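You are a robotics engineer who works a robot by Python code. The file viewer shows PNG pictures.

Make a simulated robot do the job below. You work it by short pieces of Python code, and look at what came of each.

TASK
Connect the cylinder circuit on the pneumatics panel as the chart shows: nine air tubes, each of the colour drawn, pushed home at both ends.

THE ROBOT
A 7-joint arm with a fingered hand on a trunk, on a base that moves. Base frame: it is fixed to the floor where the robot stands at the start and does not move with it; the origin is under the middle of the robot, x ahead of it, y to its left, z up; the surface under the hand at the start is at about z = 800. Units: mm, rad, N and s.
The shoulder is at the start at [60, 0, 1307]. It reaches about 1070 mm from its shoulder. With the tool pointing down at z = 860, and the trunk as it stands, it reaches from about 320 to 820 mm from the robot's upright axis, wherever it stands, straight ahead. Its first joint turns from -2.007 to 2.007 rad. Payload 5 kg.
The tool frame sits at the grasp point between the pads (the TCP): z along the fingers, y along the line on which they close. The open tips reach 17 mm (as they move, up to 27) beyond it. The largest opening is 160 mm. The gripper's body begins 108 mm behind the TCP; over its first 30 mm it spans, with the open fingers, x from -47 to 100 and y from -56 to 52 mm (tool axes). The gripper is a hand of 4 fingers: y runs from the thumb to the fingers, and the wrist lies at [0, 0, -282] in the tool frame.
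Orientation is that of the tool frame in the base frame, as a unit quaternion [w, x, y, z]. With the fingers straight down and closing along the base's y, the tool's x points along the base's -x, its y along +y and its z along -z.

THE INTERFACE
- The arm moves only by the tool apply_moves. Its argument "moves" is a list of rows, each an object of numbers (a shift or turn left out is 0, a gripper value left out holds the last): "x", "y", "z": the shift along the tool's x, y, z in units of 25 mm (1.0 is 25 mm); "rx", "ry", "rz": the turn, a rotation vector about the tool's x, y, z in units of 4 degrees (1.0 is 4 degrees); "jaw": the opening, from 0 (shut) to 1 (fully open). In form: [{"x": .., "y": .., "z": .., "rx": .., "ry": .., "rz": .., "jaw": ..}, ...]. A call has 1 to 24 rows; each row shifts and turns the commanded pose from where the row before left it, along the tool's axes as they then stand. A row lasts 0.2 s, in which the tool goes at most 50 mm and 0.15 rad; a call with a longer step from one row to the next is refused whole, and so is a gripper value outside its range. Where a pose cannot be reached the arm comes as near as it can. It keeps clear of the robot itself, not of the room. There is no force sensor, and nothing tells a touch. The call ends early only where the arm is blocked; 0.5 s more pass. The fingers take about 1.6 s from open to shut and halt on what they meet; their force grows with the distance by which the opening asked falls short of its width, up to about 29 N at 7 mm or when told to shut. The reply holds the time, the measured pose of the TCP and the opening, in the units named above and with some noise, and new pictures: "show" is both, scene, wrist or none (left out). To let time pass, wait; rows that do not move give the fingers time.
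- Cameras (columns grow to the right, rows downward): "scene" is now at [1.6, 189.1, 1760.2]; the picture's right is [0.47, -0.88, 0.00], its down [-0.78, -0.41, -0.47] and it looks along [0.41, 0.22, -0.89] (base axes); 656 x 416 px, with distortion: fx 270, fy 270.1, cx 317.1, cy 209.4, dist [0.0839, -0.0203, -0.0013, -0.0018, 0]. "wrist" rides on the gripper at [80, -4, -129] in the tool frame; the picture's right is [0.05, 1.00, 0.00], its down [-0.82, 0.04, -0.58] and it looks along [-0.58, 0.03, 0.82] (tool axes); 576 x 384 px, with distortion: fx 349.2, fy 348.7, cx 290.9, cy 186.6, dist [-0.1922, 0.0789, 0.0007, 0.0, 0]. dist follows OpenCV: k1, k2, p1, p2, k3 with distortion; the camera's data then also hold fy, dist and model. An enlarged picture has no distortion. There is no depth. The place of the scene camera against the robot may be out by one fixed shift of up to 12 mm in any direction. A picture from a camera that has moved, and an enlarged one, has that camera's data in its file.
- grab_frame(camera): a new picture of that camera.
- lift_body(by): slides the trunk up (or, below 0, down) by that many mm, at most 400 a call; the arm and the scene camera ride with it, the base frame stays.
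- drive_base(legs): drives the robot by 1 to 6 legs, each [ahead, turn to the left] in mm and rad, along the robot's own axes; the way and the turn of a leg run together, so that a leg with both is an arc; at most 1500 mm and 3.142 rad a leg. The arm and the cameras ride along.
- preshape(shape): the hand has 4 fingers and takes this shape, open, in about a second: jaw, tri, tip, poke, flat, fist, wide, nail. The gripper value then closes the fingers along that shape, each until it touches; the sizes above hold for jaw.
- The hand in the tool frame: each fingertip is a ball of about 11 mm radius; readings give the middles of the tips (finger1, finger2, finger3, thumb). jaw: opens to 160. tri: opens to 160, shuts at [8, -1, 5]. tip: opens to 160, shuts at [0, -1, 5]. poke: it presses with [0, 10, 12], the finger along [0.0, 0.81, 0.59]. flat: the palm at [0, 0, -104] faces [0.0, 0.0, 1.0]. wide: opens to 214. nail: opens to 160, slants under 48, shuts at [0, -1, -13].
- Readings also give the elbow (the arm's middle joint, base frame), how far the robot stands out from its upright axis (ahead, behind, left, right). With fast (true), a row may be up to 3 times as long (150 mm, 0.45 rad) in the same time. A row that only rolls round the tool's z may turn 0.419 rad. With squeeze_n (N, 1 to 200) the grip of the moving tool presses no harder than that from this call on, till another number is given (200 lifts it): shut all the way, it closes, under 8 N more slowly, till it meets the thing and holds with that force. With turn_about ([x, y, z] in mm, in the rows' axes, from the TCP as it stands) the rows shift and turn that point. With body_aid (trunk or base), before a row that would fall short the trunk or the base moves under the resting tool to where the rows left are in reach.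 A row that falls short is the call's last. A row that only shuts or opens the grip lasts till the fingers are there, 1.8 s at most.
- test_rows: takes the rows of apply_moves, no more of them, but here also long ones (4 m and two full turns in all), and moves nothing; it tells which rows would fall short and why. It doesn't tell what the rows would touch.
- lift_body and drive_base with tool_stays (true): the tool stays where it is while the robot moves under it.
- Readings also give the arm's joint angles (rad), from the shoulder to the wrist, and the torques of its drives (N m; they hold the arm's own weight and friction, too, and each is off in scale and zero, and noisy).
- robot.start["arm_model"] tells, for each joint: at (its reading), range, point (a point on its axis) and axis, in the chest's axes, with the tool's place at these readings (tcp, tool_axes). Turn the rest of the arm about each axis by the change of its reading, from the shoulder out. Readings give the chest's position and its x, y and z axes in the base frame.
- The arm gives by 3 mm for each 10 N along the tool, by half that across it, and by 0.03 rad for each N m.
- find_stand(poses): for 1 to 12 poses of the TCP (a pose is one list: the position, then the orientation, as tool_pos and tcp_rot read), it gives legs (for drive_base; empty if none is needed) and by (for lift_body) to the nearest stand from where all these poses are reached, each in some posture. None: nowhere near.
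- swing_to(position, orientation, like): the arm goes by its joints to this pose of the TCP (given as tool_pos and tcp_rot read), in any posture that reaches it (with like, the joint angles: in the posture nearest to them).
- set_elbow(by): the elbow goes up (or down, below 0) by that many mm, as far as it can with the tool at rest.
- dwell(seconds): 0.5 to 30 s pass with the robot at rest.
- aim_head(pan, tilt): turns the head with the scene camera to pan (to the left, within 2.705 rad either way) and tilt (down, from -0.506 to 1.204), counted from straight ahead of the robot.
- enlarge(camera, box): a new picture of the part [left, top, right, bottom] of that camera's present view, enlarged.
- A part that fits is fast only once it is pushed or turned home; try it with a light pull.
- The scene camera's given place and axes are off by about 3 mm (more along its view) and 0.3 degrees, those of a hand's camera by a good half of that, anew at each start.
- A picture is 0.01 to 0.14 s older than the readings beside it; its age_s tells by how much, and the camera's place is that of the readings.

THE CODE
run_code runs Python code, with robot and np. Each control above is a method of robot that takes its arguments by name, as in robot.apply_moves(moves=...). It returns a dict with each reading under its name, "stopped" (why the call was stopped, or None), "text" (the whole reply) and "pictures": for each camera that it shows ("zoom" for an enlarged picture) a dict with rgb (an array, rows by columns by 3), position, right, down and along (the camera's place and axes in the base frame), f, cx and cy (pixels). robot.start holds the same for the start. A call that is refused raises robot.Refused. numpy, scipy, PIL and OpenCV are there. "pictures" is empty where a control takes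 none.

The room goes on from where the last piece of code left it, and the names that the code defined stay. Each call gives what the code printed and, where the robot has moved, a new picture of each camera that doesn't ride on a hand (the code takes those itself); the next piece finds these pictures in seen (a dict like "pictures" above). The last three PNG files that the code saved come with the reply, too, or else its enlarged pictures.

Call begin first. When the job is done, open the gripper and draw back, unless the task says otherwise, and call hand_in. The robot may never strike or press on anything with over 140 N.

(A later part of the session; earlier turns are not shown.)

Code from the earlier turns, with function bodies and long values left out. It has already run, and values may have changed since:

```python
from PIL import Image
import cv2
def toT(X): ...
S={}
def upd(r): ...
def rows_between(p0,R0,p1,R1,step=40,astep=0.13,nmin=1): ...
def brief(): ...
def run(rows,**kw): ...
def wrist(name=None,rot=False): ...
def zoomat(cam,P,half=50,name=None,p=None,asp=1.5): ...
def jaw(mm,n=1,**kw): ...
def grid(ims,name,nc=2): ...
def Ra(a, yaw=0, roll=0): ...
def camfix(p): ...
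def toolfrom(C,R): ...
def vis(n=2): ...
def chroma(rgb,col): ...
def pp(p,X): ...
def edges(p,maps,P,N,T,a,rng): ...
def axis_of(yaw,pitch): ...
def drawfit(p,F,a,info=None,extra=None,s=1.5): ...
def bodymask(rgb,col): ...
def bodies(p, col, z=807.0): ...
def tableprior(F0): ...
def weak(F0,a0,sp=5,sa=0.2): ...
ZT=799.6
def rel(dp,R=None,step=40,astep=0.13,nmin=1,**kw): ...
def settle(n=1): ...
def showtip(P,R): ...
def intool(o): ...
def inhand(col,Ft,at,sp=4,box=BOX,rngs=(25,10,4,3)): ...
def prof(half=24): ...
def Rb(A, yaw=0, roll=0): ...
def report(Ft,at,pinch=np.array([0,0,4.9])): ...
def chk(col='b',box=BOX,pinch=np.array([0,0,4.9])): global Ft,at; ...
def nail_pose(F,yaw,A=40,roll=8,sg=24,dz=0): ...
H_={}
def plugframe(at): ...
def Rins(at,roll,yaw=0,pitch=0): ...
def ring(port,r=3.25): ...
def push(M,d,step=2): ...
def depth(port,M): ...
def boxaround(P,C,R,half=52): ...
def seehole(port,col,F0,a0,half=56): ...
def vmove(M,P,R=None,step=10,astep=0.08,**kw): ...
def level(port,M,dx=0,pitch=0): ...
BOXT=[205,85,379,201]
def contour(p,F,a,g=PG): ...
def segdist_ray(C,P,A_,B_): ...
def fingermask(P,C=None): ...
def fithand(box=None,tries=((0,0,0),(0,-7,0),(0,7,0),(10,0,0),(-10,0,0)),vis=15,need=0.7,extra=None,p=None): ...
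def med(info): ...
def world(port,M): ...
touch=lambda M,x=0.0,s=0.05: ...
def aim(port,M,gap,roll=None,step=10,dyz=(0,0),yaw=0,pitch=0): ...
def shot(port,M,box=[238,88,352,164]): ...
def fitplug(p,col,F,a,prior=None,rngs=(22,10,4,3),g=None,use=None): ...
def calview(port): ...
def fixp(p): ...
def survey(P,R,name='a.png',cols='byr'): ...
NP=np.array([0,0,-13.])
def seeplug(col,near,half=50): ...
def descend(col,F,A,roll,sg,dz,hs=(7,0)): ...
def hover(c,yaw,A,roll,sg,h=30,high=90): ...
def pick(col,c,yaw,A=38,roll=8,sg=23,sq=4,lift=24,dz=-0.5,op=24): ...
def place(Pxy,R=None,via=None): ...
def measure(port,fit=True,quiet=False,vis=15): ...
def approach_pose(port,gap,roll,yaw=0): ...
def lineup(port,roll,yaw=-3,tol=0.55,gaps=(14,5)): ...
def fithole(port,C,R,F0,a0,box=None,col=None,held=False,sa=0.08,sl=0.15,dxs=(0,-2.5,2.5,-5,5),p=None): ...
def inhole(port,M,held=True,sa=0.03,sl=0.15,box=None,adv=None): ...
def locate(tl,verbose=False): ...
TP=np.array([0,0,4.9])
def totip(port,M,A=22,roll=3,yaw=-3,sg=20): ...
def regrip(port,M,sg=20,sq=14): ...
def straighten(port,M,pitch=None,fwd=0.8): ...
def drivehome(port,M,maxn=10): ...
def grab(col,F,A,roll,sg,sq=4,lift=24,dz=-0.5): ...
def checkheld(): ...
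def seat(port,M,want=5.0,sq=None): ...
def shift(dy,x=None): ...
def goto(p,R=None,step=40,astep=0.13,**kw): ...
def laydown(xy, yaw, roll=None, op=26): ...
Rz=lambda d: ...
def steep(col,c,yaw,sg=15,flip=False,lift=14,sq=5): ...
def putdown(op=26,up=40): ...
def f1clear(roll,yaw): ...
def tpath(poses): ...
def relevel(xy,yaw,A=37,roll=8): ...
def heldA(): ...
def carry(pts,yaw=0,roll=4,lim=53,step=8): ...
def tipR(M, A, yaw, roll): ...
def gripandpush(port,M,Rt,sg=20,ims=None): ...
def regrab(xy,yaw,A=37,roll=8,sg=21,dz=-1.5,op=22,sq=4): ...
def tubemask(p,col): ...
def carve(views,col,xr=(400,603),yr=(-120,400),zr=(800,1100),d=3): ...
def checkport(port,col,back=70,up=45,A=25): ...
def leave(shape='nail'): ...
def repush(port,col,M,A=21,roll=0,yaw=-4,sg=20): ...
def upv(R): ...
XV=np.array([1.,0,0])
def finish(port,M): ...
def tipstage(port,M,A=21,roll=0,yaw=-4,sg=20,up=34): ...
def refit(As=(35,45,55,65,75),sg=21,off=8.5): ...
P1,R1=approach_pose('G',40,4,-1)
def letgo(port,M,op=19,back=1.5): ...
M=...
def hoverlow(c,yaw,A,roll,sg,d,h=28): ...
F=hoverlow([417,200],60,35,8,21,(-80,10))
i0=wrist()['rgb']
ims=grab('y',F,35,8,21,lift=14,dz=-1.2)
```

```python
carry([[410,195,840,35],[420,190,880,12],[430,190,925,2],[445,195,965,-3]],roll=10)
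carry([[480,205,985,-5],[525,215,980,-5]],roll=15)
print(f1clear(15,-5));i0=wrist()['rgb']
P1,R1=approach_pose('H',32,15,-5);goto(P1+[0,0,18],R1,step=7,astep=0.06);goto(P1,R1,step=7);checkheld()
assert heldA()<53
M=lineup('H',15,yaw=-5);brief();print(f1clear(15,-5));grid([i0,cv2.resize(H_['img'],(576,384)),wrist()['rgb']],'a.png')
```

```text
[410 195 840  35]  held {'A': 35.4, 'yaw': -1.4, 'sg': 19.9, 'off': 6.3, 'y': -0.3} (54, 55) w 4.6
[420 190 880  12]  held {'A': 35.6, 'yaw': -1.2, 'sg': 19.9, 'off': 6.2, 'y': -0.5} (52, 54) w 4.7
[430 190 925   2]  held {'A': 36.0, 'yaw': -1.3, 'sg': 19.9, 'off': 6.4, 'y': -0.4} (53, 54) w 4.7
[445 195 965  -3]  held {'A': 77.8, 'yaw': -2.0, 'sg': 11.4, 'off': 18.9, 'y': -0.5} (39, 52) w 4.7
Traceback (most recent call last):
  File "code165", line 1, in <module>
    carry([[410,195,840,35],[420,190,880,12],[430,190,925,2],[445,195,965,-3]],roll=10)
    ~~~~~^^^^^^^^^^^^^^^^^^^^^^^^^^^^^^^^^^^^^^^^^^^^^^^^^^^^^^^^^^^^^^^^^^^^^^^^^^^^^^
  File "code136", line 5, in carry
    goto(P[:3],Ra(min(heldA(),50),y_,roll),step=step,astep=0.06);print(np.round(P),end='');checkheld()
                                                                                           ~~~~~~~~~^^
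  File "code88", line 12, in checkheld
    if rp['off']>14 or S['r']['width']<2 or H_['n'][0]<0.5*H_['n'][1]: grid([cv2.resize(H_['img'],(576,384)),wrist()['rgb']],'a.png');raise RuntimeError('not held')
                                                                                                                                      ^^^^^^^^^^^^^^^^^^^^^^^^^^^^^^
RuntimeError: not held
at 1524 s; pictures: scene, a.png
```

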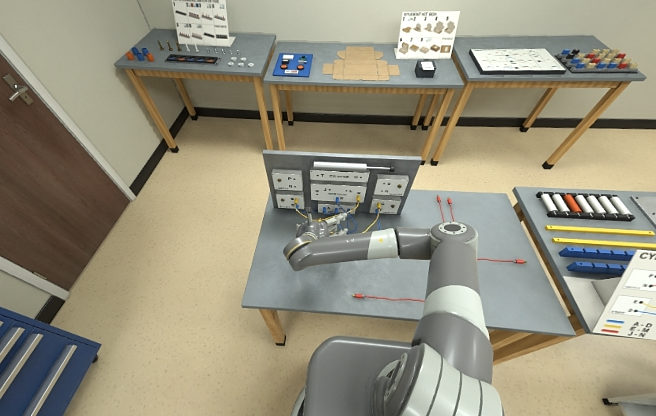

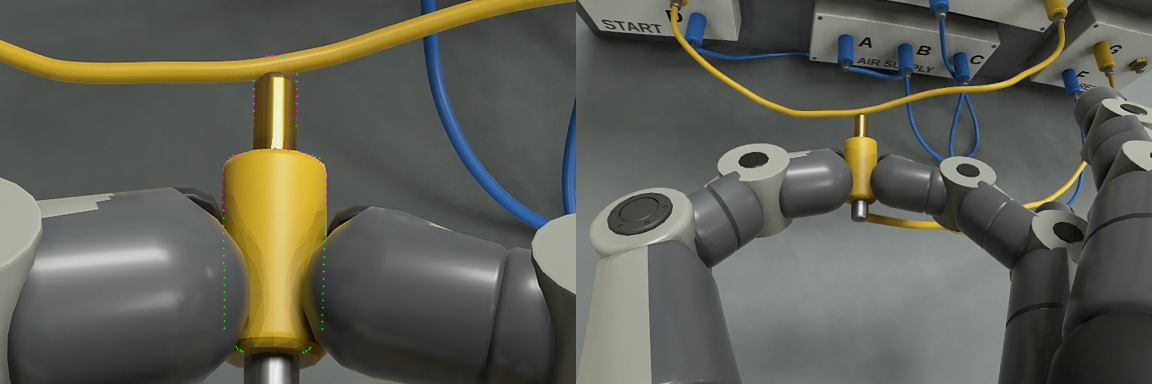

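```python
def setheld(A,sg,off,y=-0.4,yaw=-1.3):
    a=np.array([np.sin(np.radians(A)),np.sin(np.radians(yaw)),np.cos(np.radians(A))]);a/=np.linalg.norm(a);dn=np.array([-a[2],0,a[0]])
    H_.update(a=a,F=NP+sg*a+off*dn+[0,y,0])
def checkheld():
    F0,a0=H_['F'].copy(),H_['a'].copy();fithand();rp=report(H_['F'],H_['a'],NP)
    if rp['off']>12.5:
        print('  (doubtful fit',rp,')');H_.update(F=F0,a=a0)
        fithand(extra=lambda F,a:[(report_off(F,a)-min(report_off(F0,a0),10))/0.1]);rp=report(H_['F'],H_['a'],NP)
    print('  held',rp,H_['n'],'w',S['r']['width'])
    if rp['off']>14 or S['r']['width']<2 or H_['n'][0]<0.5*H_['n'][1]: grid([cv2.resize(H_['img'],(576,384)),wrist()['rgb']],'a.png');raise RuntimeError('not held')
def report_off(F,a):
    d=NP-F;o=d-(d@a)*a;return float(np.hypot(o[0],o[2]))
setheld(36,19.9,6.4)
goto([455,197,985],Ra(36,-4,13),step=8);goto([490,205,988],Ra(36,-5,15),step=8);checkheld()
goto([525,212,982],step=8);checkheld()
print(f1clear(15,-3));i0=wrist()['rgb']
P1,R1=approach_pose('H',32,15,-3);goto(P1+[0,0,18],R1,step=7,astep=0.06);goto(P1,R1,step=7);checkheld()
assert heldA()<53
M=lineup('H',15,yaw=-3);brief();print(f1clear(15,-3));grid([i0,cv2.resize(H_['img'],(576,384)),wrist()['rgb']],'a.png')
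```

```text
held {'A': 36.2, 'yaw': -1.3, 'sg': 19.9, 'off': 6.4, 'y': -0.4} (52, 54) w 4.7
  held {'A': 36.0, 'yaw': -1.3, 'sg': 19.8, 'off': 6.1, 'y': -0.5} (53, 54) w 4.7
{'f1': array([  1.8, -89.4,  45.4]), 'f3': array([-45.7, -99.6,  -1.2]), 'cam': np.float64(-47.4)}
  held {'A': 36.8, 'yaw': -1.1, 'sg': 19.9, 'off': 6.7, 'y': -0.6} (53, 54) w 4.7
  t1529.7 tip-port [-33.97   0.21   2.16] yaw/pitch [-3.1  1. ] marks 28 0.09 | hand [36.8, -1.1, 19.9, 6.7, -0.6] (53, 54) w 4.7 tq4 2.92
  t1530.6 tip-port [-13.48  -0.86  -0.99] yaw/pitch [-3.3 -0.3] marks 21 0.12 | hand [36.6, -0.6, 19.9, 6.6, -0.8] (54, 54) w 4.9 tq4 2.37
  t1531.3 tip-port [-5.23 -0.4   1.53] yaw/pitch [-3.1  0.2] marks 20 0.08 | hand [36.6, -0.6, 19.9, 6.6, -0.8] (52, 52) w 4.9 tq4 2.2
  t1531.9 tip-port [-1.93  0.23 -0.09] yaw/pitch [-3.2 -0.2] marks 20 0.08 | hand [36.2, -0.6, 19.9, 6.5, -0.8] (52, 52) w 4.9 tq4 1.94
  f1 [592.88 129.32 999.69]
t 1531.9 T [581.84 218.84 950.  ] z [0.795, -0.205, -0.572] x [0.604, 0.175, 0.777] w 4.9 q [0.28, 1.82, 1.22, 1.56, 0.85, -1.7, 0.5] stop None
{'f1': array([  2.9, -89.4,  45.6]), 'f3': array([-44.8, -99.9,  -0.7]), 'cam': np.float64(-47.4)}
at 1532 s; pictures: scene, a.png
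```

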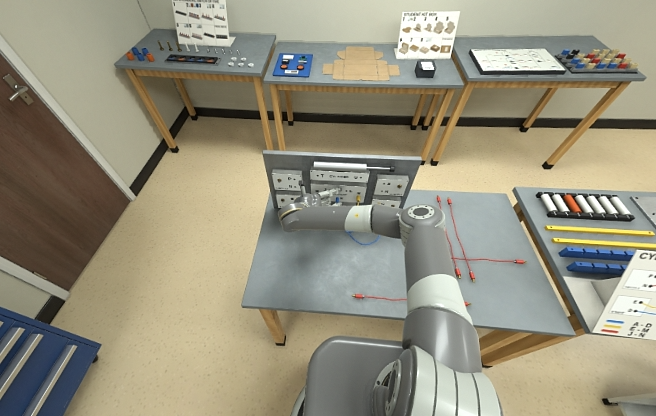

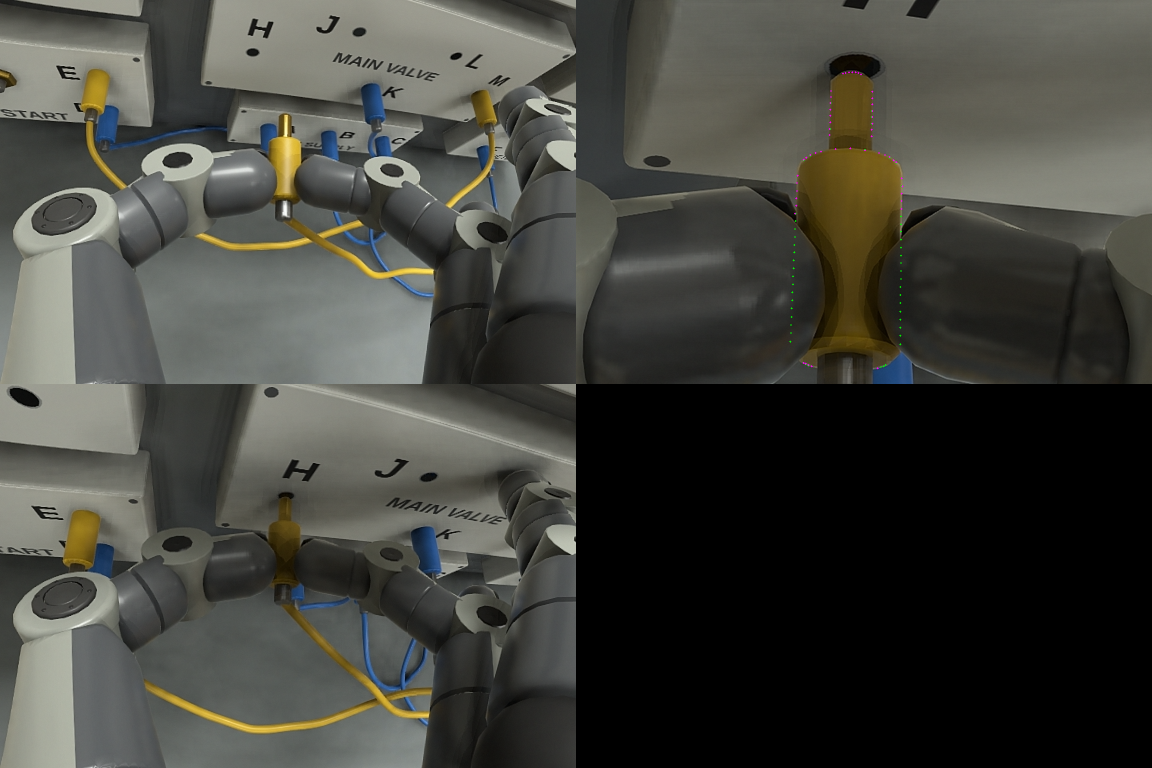

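```python
aim('H',M,3.5,roll=16,yaw=-7.5);M=lineup('H',16,yaw=-7.5)
M,ims=seat('H',M,want=3.3)
grid(ims+[wrist()['rgb']],'b.png');print(S['r']['fingertips'])
```

```text
t1532.8 tip-port [-3.78  0.45 -0.63] yaw/pitch [-7.5  0.4] marks 17 0.07 | hand [36.7, -0.5, 19.9, 6.7, -0.9] (50, 50) w 4.9 tq4 2.47
  t1533.4 tip-port [-2.52 -0.49  0.32] yaw/pitch [-7.5  0.4] marks 18 0.07 | hand [36.7, -0.4, 19.9, 6.7, -0.9] (50, 50) w 4.9 tq4 2.31
  t1533.9 tip-port [-2.52  0.59  0.1 ] yaw/pitch [-7.5  0.4] marks 18 0.08 | hand [36.7, -0.4, 20.0, 6.7, -0.9] (50, 50) w 4.9 tq4 1.9
  t1534.7 tip-port [-2.42 -0.18 -0.24] yaw/pitch [-7.5  0.3] marks 18 0.08 | hand [36.6, -0.4, 19.9, 6.6, -0.9] (50, 50) w 4.9 tq4 2.34
  f1 [ 585.57  130.35 1000.59]
  t1535.8 depth 1.9 hand moved [ 4.15 -0.33 -0.02] off [0.09 0.04] yaw/pitch [-6.9  1.9] marks 18 | [38.3, -0.6, 19.8, 7.2, -1.1] 38 13 w 4.6 tq4 1.81
  t1536.4 depth 2.4 hand moved [ 0.83  0.32 -0.28] off [0.12 0.05] yaw/pitch [-7.8  2.9] marks 17 | [39.0, 0.5, 19.4, 7.3, -1.2] 36 12 w 4.9 tq4 1.1
  t1537.0 depth 2.6 hand moved [0.37 0.38 0.28] off [0.15 0.07] yaw/pitch [-8.7  2.2] marks 16 | [38.2, 1.2, 19.4, 7.2, -1.3] 35 12 w 4.9 tq4 0.53
  t1537.7 depth 3.2 hand moved [ 2.66  0.05 -0.01] off [ 0.12 -0.  ] yaw/pitch [-9.4  4.5] marks 16 | [40.2, 2.4, 17.1, 8.3, -1.4] 26 11 w 4.6 tq4 0.5
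[[29.5, 94.3, 3.3], [0.2, 11.2, -12.4], [-29.6, 94.3, 3.9], [0.1, -18.4, -12.6]]
at 1538 s; pictures: scene, b.png
```

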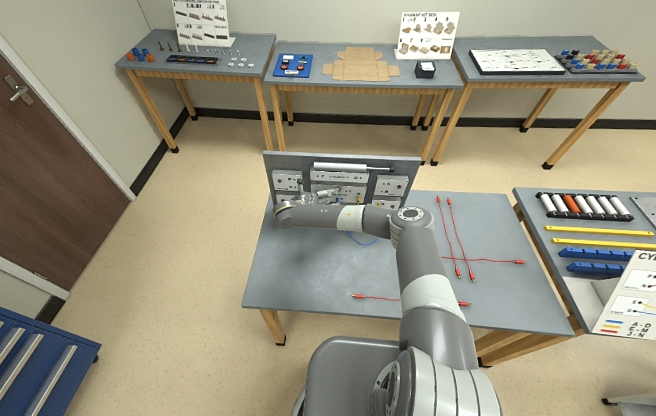

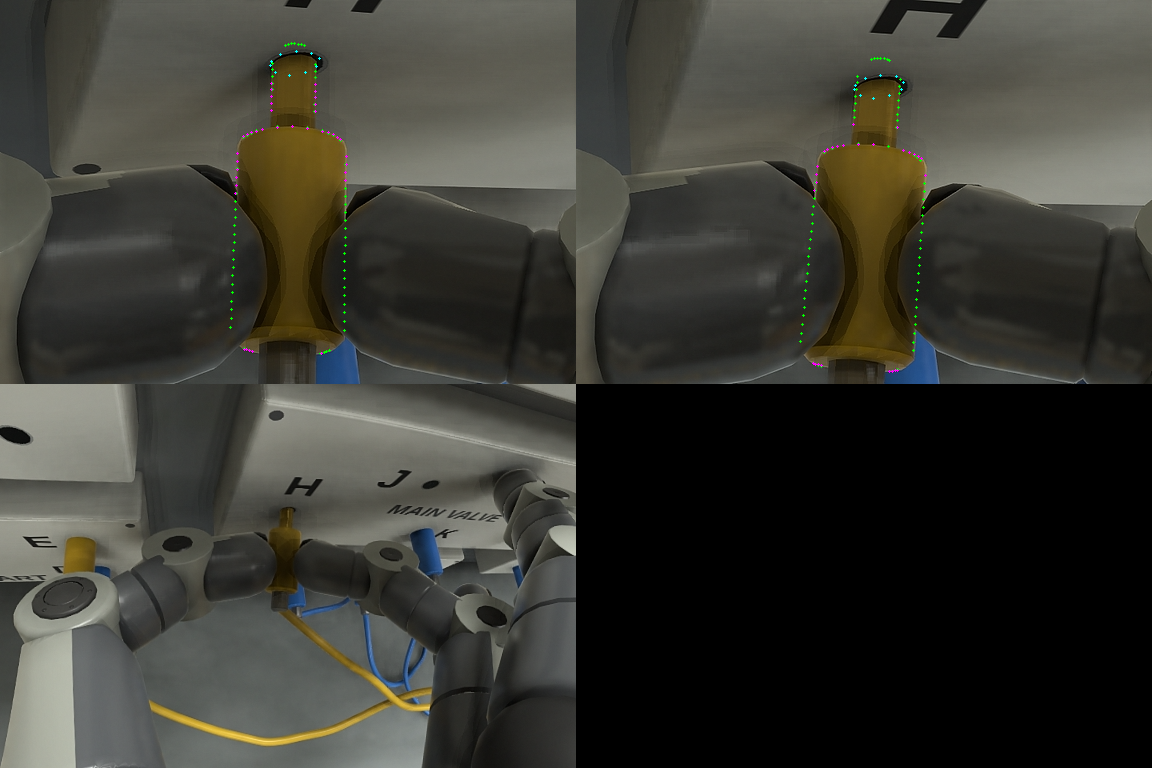

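```python
M=letgo('H',M,back=1.2);grid([M['img'],wrist()['rgb']],'b.png')
if M['d']>2: M=tipstage('H',M,A=20,roll=22,yaw=-4)
```

```text
t1539.7 depth 3.0 hand moved [ 1.11 -0.2  -0.3 ] off [0.2  0.25] yaw/pitch [-4.2  5.1] marks 20 | [42.1, -2.4, 15.6, 8.5, 0.9] 67 12 w 19.6 tq4 2.28
  t1549.2 depth 3.5 hand moved [-1.86  0.99  1.3 ] off [0.41 0.66] yaw/pitch [-2.5  8.9] marks 18 | [22.4, -5.0, 25.9, 31.5, -2.4] 68 12 w 26.3 tq4 1.93
  t1550.9 depth 3.3 hand moved [  9.67 -10.73 -29.29] off [0.48 0.76] yaw/pitch [-2.6  8.3] marks 16 | [21.0, -3.6, 20.2, 1.0, -0.4] 66 11 w 26.3 tq4 1.56
  t1551.7 depth 3.3 hand moved [0.   1.01 1.06] off [0.48 0.75] yaw/pitch [-2.6  8.2] marks 16 | [20.9, -3.6, 20.0, 0.3, 0.2] 65 11 w 26.3 tq4 1.19
  t1554.0 depth 4.4 hand moved [ 0.13 -0.1  -0.27] off [0.13 0.21] yaw/pitch [-1.5 10. ] marks 14 | [23.0, -3.9, 21.0, 1.7, 0.5] 30 11 w 8.6 tq4 1.5
  t1555.2 depth 4.5 hand moved [-0.4   0.51  0.12] off [0.05 0.22] yaw/pitch [0.3 2.1] marks 15 | [23.9, -4.4, 21.4, 2.7, 0.8] 28 12 w 8.5 tq4 0.56
  f1 at home [ 596.8  141.8 1016.8]
  t1555.7 depth 6.0 hand moved [ 1.57 -0.21 -0.3 ] off [0.08 0.05] yaw/pitch [1.1 2.7] marks 15 | [24.8, -4.8, 21.3, 2.9, 1.0] 26 11 w 8.6 tq4 -0.76
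  t1556.3 depth 8.2 hand moved [ 2.37 -0.2  -0.52] off [0.07 0.07] yaw/pitch [1.6 3.9] marks 15 | [26.1, -4.8, 21.1, 2.8, 1.0] 27 12 w 8.6 tq4 -0.72
  t1556.7 depth 9.8 hand moved [ 2.26  0.04 -0.46] off [0.1  0.04] yaw/pitch [1.6 4.5] marks 15 | [26.7, -4.6, 20.4, 2.5, 1.0] 28 13 w 8.7 tq4 -1.84
  t1557.1 depth 10.1 hand moved [0.58 0.1  0.13] off [ 0.1 -0. ] yaw/pitch [1.5 4.5] marks 15 | [26.7, -4.4, 20.2, 2.6, 1.0] 27 12 w 8.9 tq4 -3.23
  t1557.6 depth 10.8 hand moved [ 1.17  0.19 -0.26] off [0.07 0.05] yaw/pitch [1.4 4.7] marks 16 | [26.9, -4.2, 19.6, 2.3, 1.3] 28 13 w 9.4 tq4 -4.48
  t1558.2 depth 14.7 hand moved [ 4.7  -0.35 -0.42] off [-0.    0.02] yaw/pitch [1.3 4.4] marks 16 | [26.6, -4.2, 19.0, 1.4, 1.2] 29 13 w 9.5 tq4 -2.98
  t1558.6 depth 14.7 hand moved [ 0.18  0.02 -0.06] off [-0.    0.01] yaw/pitch [1.2 4.1] marks 16 | [26.3, -4.2, 18.8, 1.2, 1.3] 28 13 w 9.1 tq4 -4.2
  t1559.4 depth 14.7 hand moved [-1.12 -0.55  0.34] off [-0.06  0.05] yaw/pitch [1.5 3.9] marks 16 | [26.0, -4.6, 19.8, 1.4, 0.8] 29 13 w 9.1 tq4 0.25
  t1562.7 depth 14.4 hand moved [-10.47   9.31  23.52] off [0.02 0.13] yaw/pitch [1.  2.9] marks 17 | [24.8, -4.6, 28.7, 26.7, 0.3] 65 13 w 20.9 tq4 0.74
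H HOME ['D', 'A', 'B', 'K', 'C', 'F', 'M', 'E', 'G', 'H']
at 1563 s; pictures: scene, b.png, a.png
```

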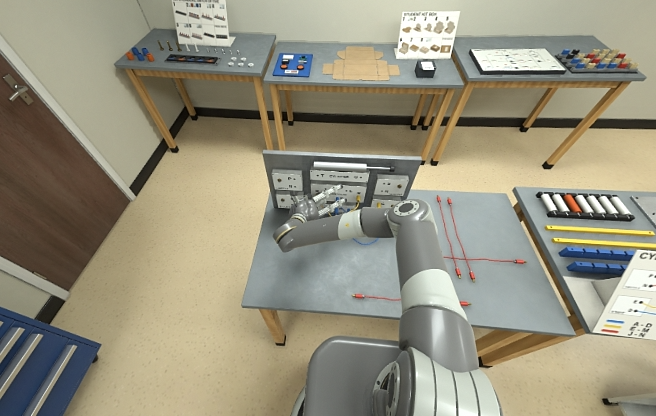

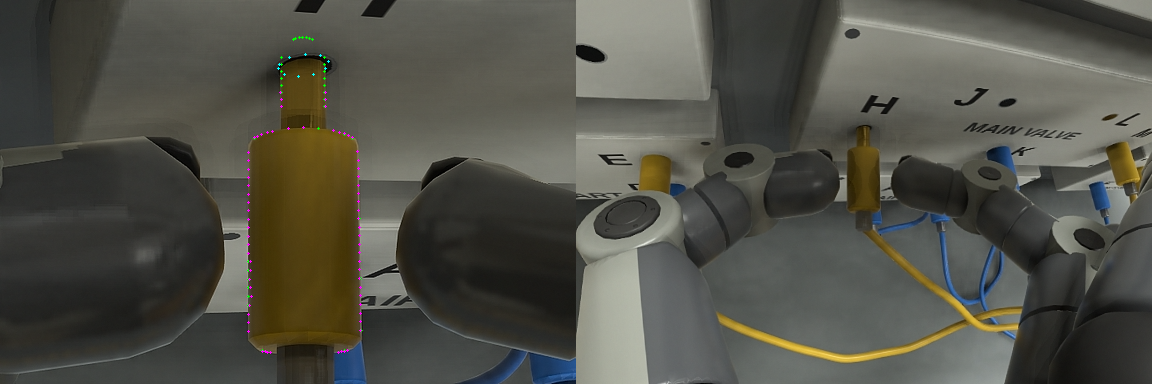

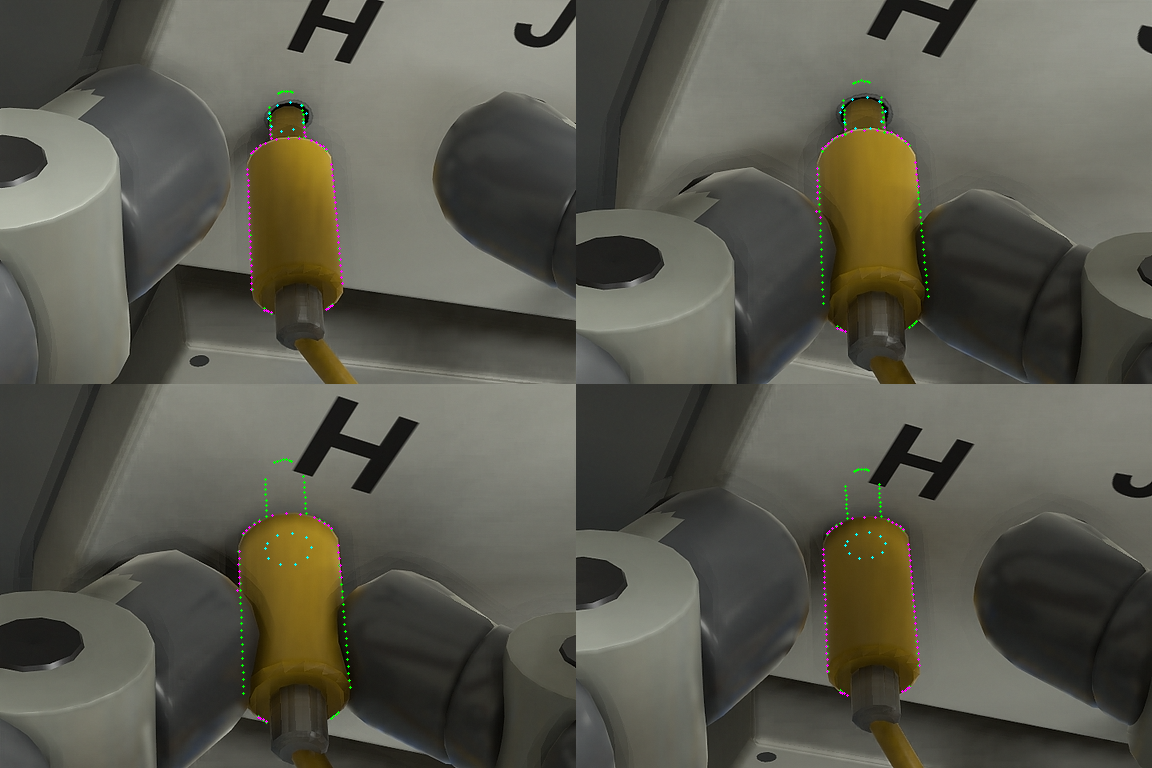

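```python
leave();goto([460,200,1060],Ra(40,0,5),step=25);i0=wrist()['rgb'];jaw(24,1,squeeze_n=200)
goto([330,120,980],Ra(45,45,5))
Pg,Rg=nail_pose(np.array([230,33,807])+13*axis_of(np.radians(90),0),90,35,8,21)
r=tpath([(Pg+[0,0,90],Rg),(Pg,Rg)]);brief();print(toT(S['r']['elbow']))
Image.fromarray(i0).save('a.png')
```

```text
4 every row is in reach
fingertips at the last pose, as now bent (base frame): [[227.0, 268.0, 854.0], [165.0, 190.0, 814.0], [256.0, 247.0, 806.0], [132.0, 157.0, 808.0]]
t 1572.3 T [331.72 120.3  982.7 ] z [0.542, 0.458, -0.705] x [0.455, 0.545, 0.704] w 22.8 q [1.1, 1.46, 0.95, 2.42, 0.44, -0.71, -0.21] stop None
[  78.57 -338.18 1375.5 ]
at 1572 s; pictures: scene, a.png
```

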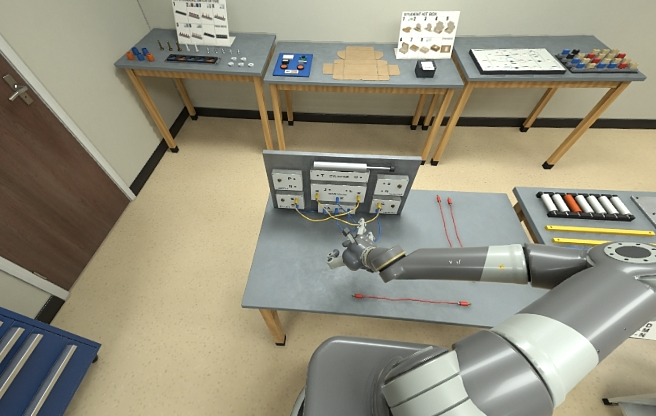

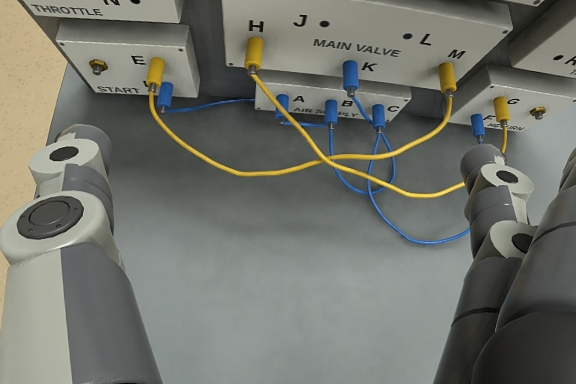

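```python
F=hover([230,33],90,35,8,21);brief()
ims=grab('r',F,35,8,21,lift=14,dz=-1.2)
run([dict(jaw=0),dict(x=0)],squeeze_n=8);run([dict(jaw=0),dict(x=0),dict(x=0)],squeeze_n=12);checkheld()
carry([[290,130,825,75],[370,250,828,60],[440,360,830,45]],roll=9,lim=60,step=12)
z=zoomat('scene',[400,150,850],80);grid(ims+[cv2.resize(H_['img'],(576,384)),z['rgb'][:384,:576]],'a.png');brief()
```

```text
t 1575.6 T [230.85  35.4  832.9 ] z [0.078, 0.818, -0.57] x [-0.114, 0.576, 0.81] w 22.8 q [1.23, 1.64, 0.63, 1.86, -0.35, 0.59, -1.0] stop None
  plug [230.05  46.26 807.17] 90.7 80 move [  2.87   1.72 -21.67]
  plug [230.1   45.47 806.95] 90.7 81 move [-0.11 -0.92 -5.98]
  left over [ 0.53  0.17 -3.06] 79
  held {'A': 41.1, 'yaw': -2.2, 'sg': 20.0, 'off': 7.7, 'y': -0.4} (51, 51) w 5.4
  held {'A': 41.3, 'yaw': -1.1, 'sg': 20.0, 'off': 7.8, 'y': -0.7} (54, 54) w 5.1
[290 130 825  75]  held {'A': 42.6, 'yaw': -0.9, 'sg': 19.8, 'off': 7.9, 'y': -0.8} (51, 51) w 5.1
[370 250 828  60]  held {'A': 43.4, 'yaw': -0.9, 'sg': 19.8, 'off': 8.1, 'y': -0.8} (51, 51) w 5.1
[440 360 830  45]  held {'A': 44.1, 'yaw': -1.0, 'sg': 19.7, 'off': 8.2, 'y': -0.8} (51, 51) w 5.1
t 1590.5 T [440.79 359.66 830.1 ] z [0.588, 0.435, -0.682] x [0.411, 0.566, 0.715] w 5.1 q [0.37, 1.92, 1.03, 1.69, 0.4, -0.89, -0.07] stop None
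at 1591 s; pictures: scene, a.png
```

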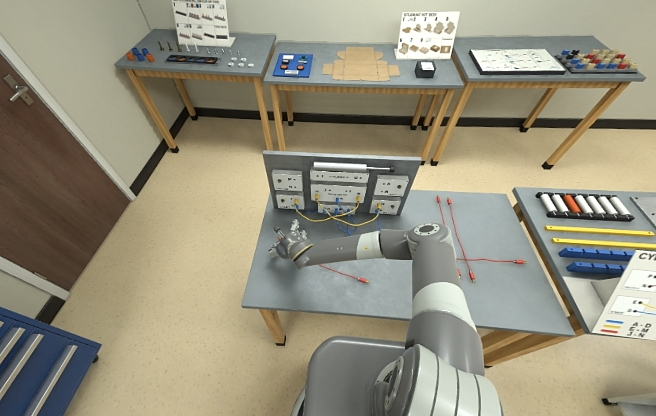

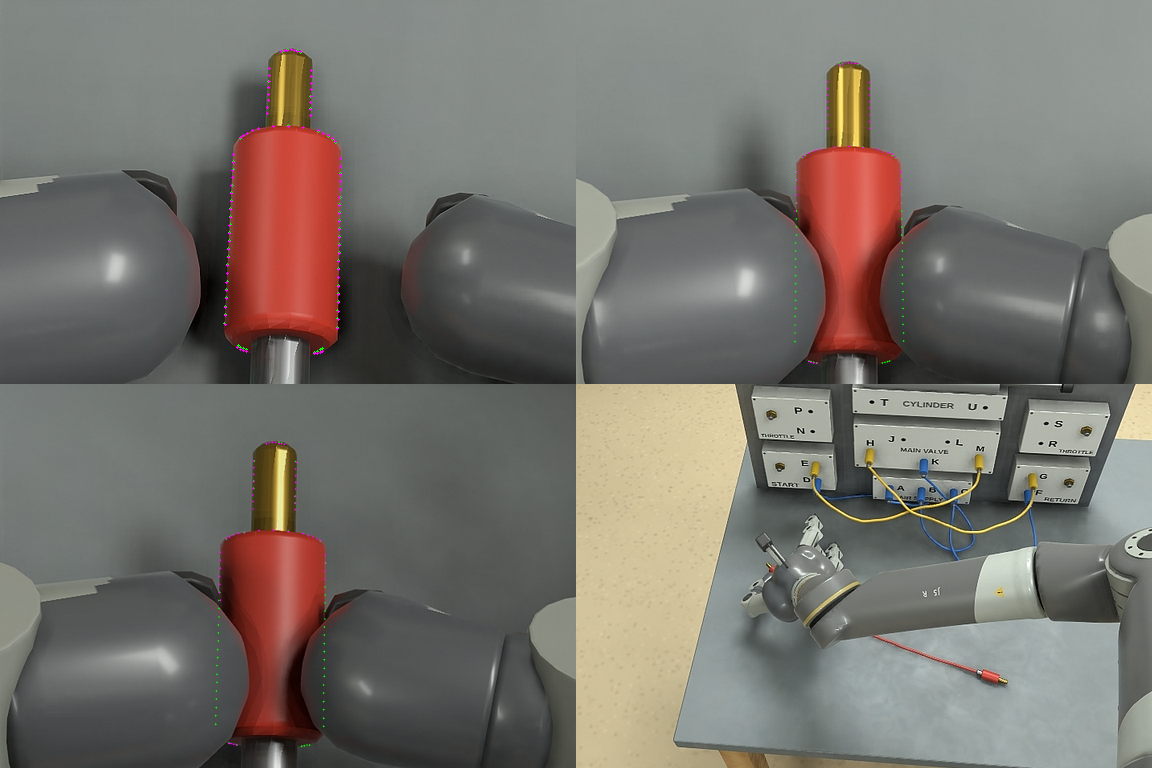

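```python
carry([[490,435,835,28],[520,480,838,15]],roll=9,lim=60,step=10)
carry([[510,455,885,10],[505,420,930,5],[505,380,970,0],[510,335,1000,-4]],roll=12,lim=56,step=8)
z=zoomat('scene',[400,200,900],80);grid([cv2.resize(H_['img'],(576,384)),wrist()['rgb'],z['rgb'][:384,:576]],'a.png');brief()
for ro in (12,16,20): print(ro,f1clear(ro,-4))
```

```text
[490 435 835  28]  held {'A': 45.3, 'yaw': -1.3, 'sg': 19.5, 'off': 8.2, 'y': -0.7} (52, 52) w 4.6
[520 480 838  15]  held {'A': 51.3, 'yaw': -5.4, 'sg': 19.5, 'off': 11.5, 'y': 0.3} (23, 53) w 4.6
Traceback (most recent call last):
  File "code171", line 1, in <module>
    carry([[490,435,835,28],[520,480,838,15]],roll=9,lim=60,step=10)
    ~~~~~^^^^^^^^^^^^^^^^^^^^^^^^^^^^^^^^^^^^^^^^^^^^^^^^^^^^^^^^^^^
  File "code136", line 5, in carry
    goto(P[:3],Ra(min(heldA(),50),y_,roll),step=step,astep=0.06);print(np.round(P),end='');checkheld()
                                                                                           ~~~~~~~~~^^
  File "code166", line 10, in checkheld
    if rp['off']>14 or S['r']['width']<2 or H_['n'][0]<0.5*H_['n'][1]: grid([cv2.resize(H_['img'],(576,384)),wrist()['rgb']],'a.png');raise RuntimeError('not held')
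                                                                                                                                      ^^^^^^^^^^^^^^^^^^^^^^^^^^^^^^
RuntimeError: not held
at 1595 s; pictures: scene, a.png
```

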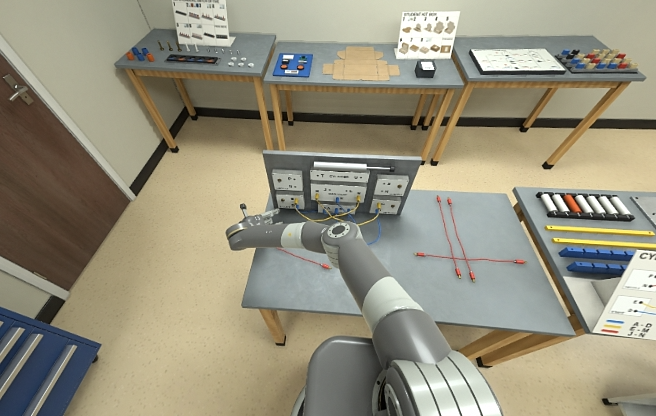

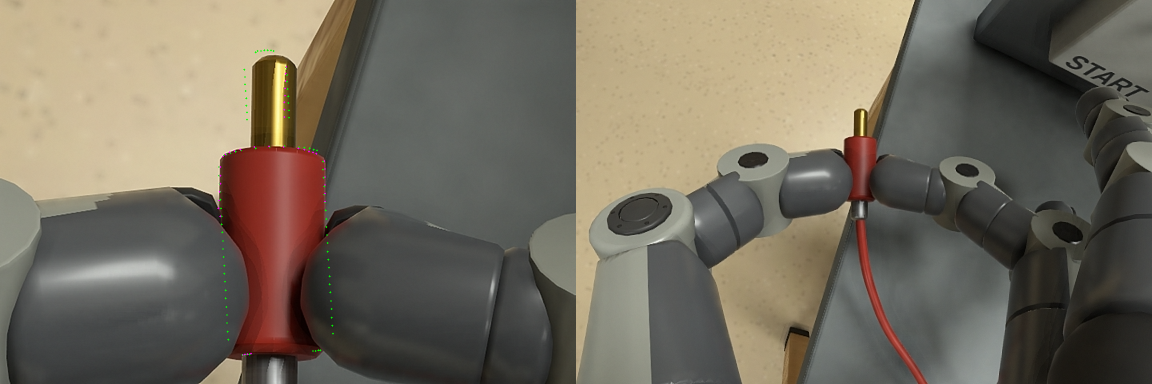

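```python
setheld(45.5,19.5,8.3,-0.7)
goto([505,445,885],Ra(45,10,10),step=8,astep=0.06)
carry([[500,410,930,5],[502,375,970,0],[510,335,1000,-4]],roll=12,lim=56,step=8)
z=zoomat('scene',[400,200,900],80);grid([cv2.resize(H_['img'],(576,384)),wrist()['rgb'],z['rgb'][:384,:576]],'a.png');brief()
for ro in (12,16,20): print(ro,f1clear(ro,-4))
```

```text
[500 410 930   5]  held {'A': 47.0, 'yaw': -1.0, 'sg': 19.3, 'off': 8.4, 'y': -0.8} (52, 52) w 4.6
[502 375 970   0]  held {'A': 47.8, 'yaw': -1.0, 'sg': 19.3, 'off': 8.7, 'y': -0.8} (51, 51) w 4.6
[ 510  335 1000   -4]  held {'A': 48.6, 'yaw': -1.1, 'sg': 19.2, 'off': 8.8, 'y': -0.8} (46, 52) w 4.6
t 1603.4 T [ 509.52  336.27 1000.4 ] z [0.659, -0.201, -0.725] x [0.749, 0.089, 0.656] w 4.6 q [0.07, 1.81, 1.45, 1.53, 1.25, -1.99, 0.58] stop None
12 {'f1': array([  2.6, -93.3,  37.1]), 'f3': array([-52.9, -97.5,  -3.1]), 'cam': np.float64(-15.9)}
16 {'f1': array([  2.8, -90.5,  43.5]), 'f3': array([-52.9, -97.5,   3.9]), 'cam': np.float64(-15.2)}
20 {'f1': array([  3.1, -87.2,  49.8]), 'f3': array([-52.8, -97. ,  11. ]), 'cam': np.float64(-14.6)}
at 1605 s; pictures: scene, a.png
```

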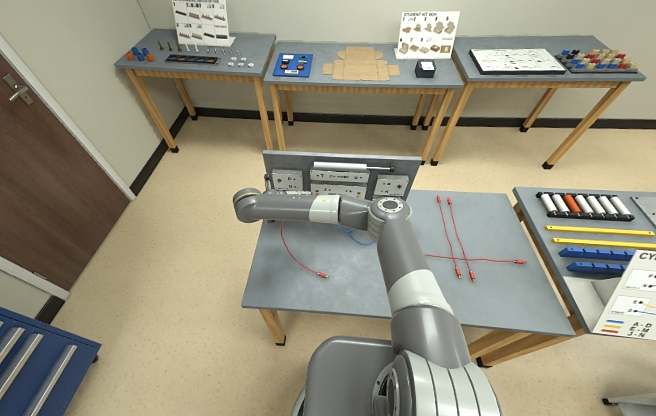

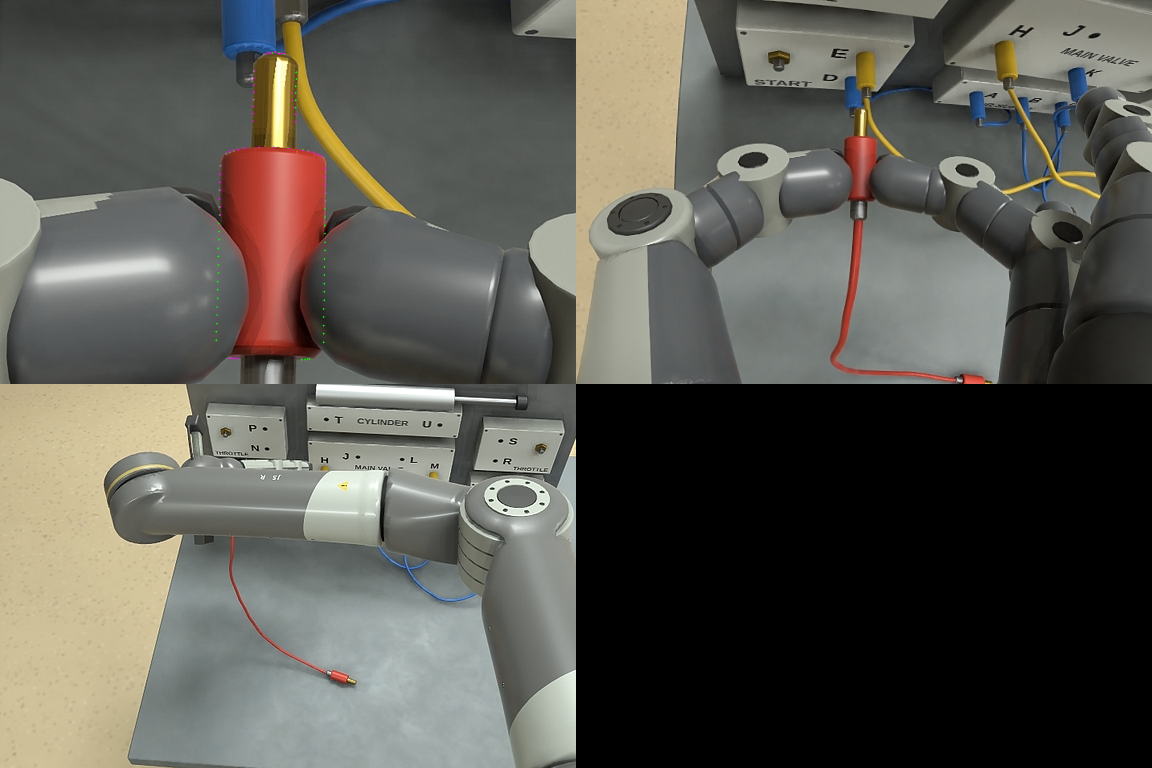

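```python
P1,R1=approach_pose('N',35,8,-4);goto(P1,R1,step=7,astep=0.06);checkheld();print(f1clear(8,-4))
assert heldA()<54
M=lineup('N',8,yaw=-4);im=wrist()['rgb']
M,ims=seat('N',M,want=3.8)
grid([im]+ims+[wrist()['rgb']],'b.png');brief()
```

```text
held {'A': 49.0, 'yaw': -0.9, 'sg': 19.1, 'off': 9.0, 'y': -0.8} (45, 51) w 4.6
{'f1': array([  3. , -95.6,  30.4]), 'f3': array([-52.6, -97.1,  -9.9]), 'cam': np.float64(-15.8)}
  t1610.5 tip-port [-38.72   0.35   2.63] yaw/pitch [-4.   0.2] marks 34 0.09 | hand [49.0, -0.8, 19.1, 9.0, -0.8] (45, 51) w 4.6 tq4 3.22
  t1611.9 tip-port [-13.57  -0.05  -0.47] yaw/pitch [-3.7  1.6] marks 20 0.09 | hand [50.4, -0.9, 19.2, 10.2, -0.8] (41, 51) w 4.6 tq4 2.93
  t1614.2 tip-port [-5.44 -0.89  0.24] yaw/pitch [-4.5 -0.4] marks 20 0.08 | hand [49.9, -0.8, 19.0, 9.4, -0.8] (42, 51) w 4.6 tq4 2.52
  t1616.0 tip-port [-2.28  0.29 -0.45] yaw/pitch [-4.4 -0.1] marks 17 0.08 | hand [50.3, -0.8, 19.1, 9.9, -0.8] (44, 51) w 4.6 tq4 2.69
  f1 [ 592.36  214.73 1023.75]
  t1618.0 depth 2.0 hand moved [4.51 0.64 0.08] off [-0.01  0.04] yaw/pitch [-6.8  0.7] marks 17 | [50.7, 1.6, 18.8, 9.8, -1.0] 28 13 w 4.6 tq4 2.25
  t1619.9 depth 2.8 hand moved [ 1.19 -0.    0.15] off [-0.09  0.03] yaw/pitch [-6.8  0.2] marks 12 | [50.2, 1.8, 18.5, 9.8, -0.8] 28 13 w 4.6 tq4 1.27
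  t1621.5 depth 3.4 hand moved [0.5  0.4  0.86] off [0.07 0.03] yaw/pitch [-7.1 -0.1] marks 14 | [49.9, 1.9, 18.7, 10.5, -0.8] 27 13 w 3.9 tq4 0.63
  t1622.5 depth 3.7 hand moved [ 2.54 -0.36  0.02] off [0.09 0.01] yaw/pitch [-6.8  0.7] marks 13 | [50.6, 1.5, 16.3, 10.9, -0.7] 26 13 w 3.9 tq4 0.84
t 1622.5 T [587.81 312.44 991.4 ] z [0.629, -0.164, -0.76] x [0.772, 0.016, 0.635] w 3.9 q [0.09, 1.81, 1.49, 1.32, 1.18, -1.72, 0.35] stop None
at 1623 s; pictures: scene, b.png
```

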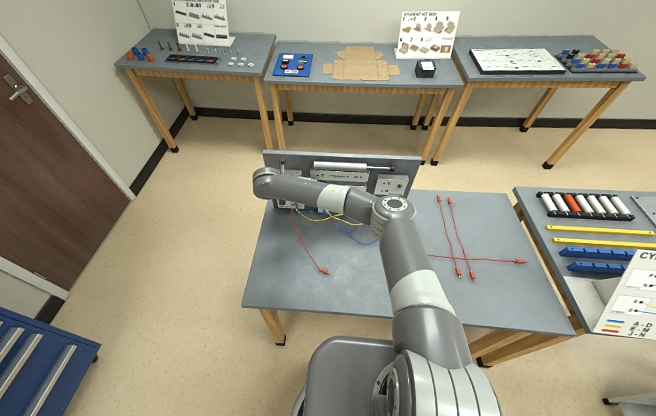

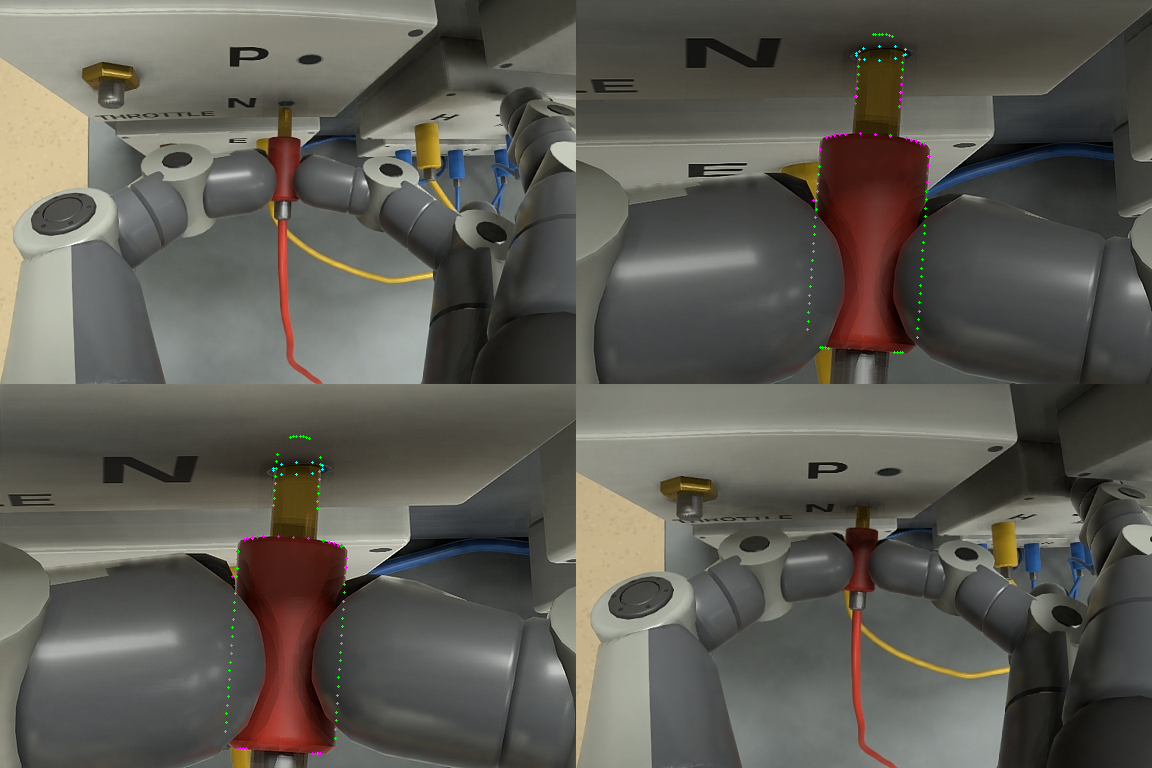

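```python
def tipstage(port,M,A=21,roll=0,yaw=-4,sg=20,up=34):
    u=upv(M['tR']);run(rows_between(M['tp'],M['tR'],M['tp']-9*XV+7*u,M['tR'],step=6)+rows_between(M['tp']-9*XV+7*u,M['tR'],M['tp']-14*XV+25*u,M['tR'],step=9))
    rel([-4,0,up-25],step=10);rel([-30,0,4],step=16);upd(robot.preshape(shape='tip'));jaw(26,1,squeeze_n=200)
    H_.update(P=TP,box=BOXT);Mg=dict(a=axis_of(np.arctan2(M['a'][1],M['a'][0]),np.radians(8.5)));Rt=tipR(Mg,A,yaw,roll);Pc=M['F']-sg*M['a']
    goto(Pc-14*XV+(up+8)*upv(Rt)-Rt@TP,Rt,step=12,astep=0.1);goto(Pc-8*XV+25*upv(Rt)-Rt@TP,Rt,step=10);settle()
    M=inhole(port,dict(M,tp=S['p']),held=False,sa=0.3,sl=0.4)
    if M['info']['n']<40: grid([M['img'],wrist()['rgb']],'a.png');raise RuntimeError('plug not found in the hole')
    return gripandpush(port,M,tipR(M,A,yaw,roll),sg)
M=letgo('N',M,back=2.5);grid([M['img'],wrist()['rgb']],'b.png')
if M['d']>2: M=tipstage('N',M,A=20,roll=10,yaw=-4)
```

```text
t1625.3 depth 3.4 hand moved [-0.64 -0.83 -1.57] off [-0.03 -0.03] yaw/pitch [-1.9  6.1] marks 15 | [56.7, -2.4, 15.5, 12.0, 0.6] 55 13 w 19.2 tq4 2.5
  t1639.6 depth 3.4 hand moved [-3.34 -0.85  2.78] off [0.15 0.72] yaw/pitch [-0.2  9.9] marks 24 | [22.4, -5.3, 26.1, 30.3, -1.5] 70 13 w 26.3 tq4 1.85
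  t1641.1 depth 3.3 hand moved [ 10.77  -2.71 -29.13] off [0.19 0.74] yaw/pitch [-0.2  9.9] marks 24 | [20.7, -4.0, 20.4, 0.2, 1.4] 64 10 w 26.3 tq4 1.48
  t1641.9 depth 3.4 hand moved [ 0.29 -1.79  0.86] off [0.2 0.7] yaw/pitch [-0.3  9.9] marks 25 | [20.8, -4.0, 20.0, 0.3, -0.5] 66 10 w 26.3 tq4 0.85
  t1644.5 depth 5.0 hand moved [ 0.4   0.04 -0.07] off [-0.05  0.4 ] yaw/pitch [ 4.5 13.8] marks 20 | [25.5, -7.8, 21.0, 3.0, 1.7] 32 12 w 9.9 tq4 0.91
  t1646.5 depth 5.3 hand moved [0.2  0.18 0.37] off [0.02 0.21] yaw/pitch [-0.2  2. ] marks 21 | [23.9, -7.6, 21.1, 3.1, 1.8] 25 12 w 9.9 tq4 0.55
  f1 at home [ 590.5  224.2 1041.7]
  t1648.3 depth 6.6 hand moved [ 1.35  0.16 -0.08] off [-0.03  0.1 ] yaw/pitch [-0.4  3.1] marks 21 | [24.9, -7.1, 21.0, 3.6, 1.8] 23 12 w 10.0 tq4 -1.16
  t1649.7 depth 8.9 hand moved [ 2.94 -0.11 -1.31] off [0.02 0.08] yaw/pitch [-0.5  4.3] marks 17 | [26.1, -6.9, 20.3, 2.7, 1.9] 25 12 w 10.2 tq4 -1.02
  t1650.2 depth 9.0 hand moved [0.31 0.09 0.12] off [-0.02  0.07] yaw/pitch [-0.6  4.3] marks 17 | [26.2, -6.7, 20.1, 2.8, 1.9] 27 12 w 10.3 tq4 -2.39
  t1650.8 depth 9.1 hand moved [ 1.2   0.8  -0.16] off [0.01 0.03] yaw/pitch [-0.8  3.9] marks 17 | [25.9, -6.5, 19.1, 2.6, 2.7] 27 13 w 11.3 tq4 -3.73
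  t1651.4 depth 9.2 hand moved [ 1.13  0.2  -0.1 ] off [0.04 0.03] yaw/pitch [-0.7  3.9] marks 16 | [25.9, -6.6, 18.1, 2.5, 2.9] 26 13 w 11.7 tq4 -5.1
  t1652.0 depth 9.4 hand moved [ 6.58 -0.88  1.4 ] off [0.02 0.08] yaw/pitch [1.4 5. ] marks 15 | [27.3, -8.5, 11.5, 3.6, 2.5] 18 9 w 11.5 tq4 -2.96
  STALLED lag 4.486314497475405
  t1653.6 depth 9.8 hand moved [-0.3   0.06  0.33] off [0.13 0.11] yaw/pitch [1.9 7. ] marks 15 | [29.4, -8.6, 11.9, 4.5, 2.4] 22 9 w 10.4 tq4 -2.06
at 1654 s; pictures: scene, b.png, a.png
```

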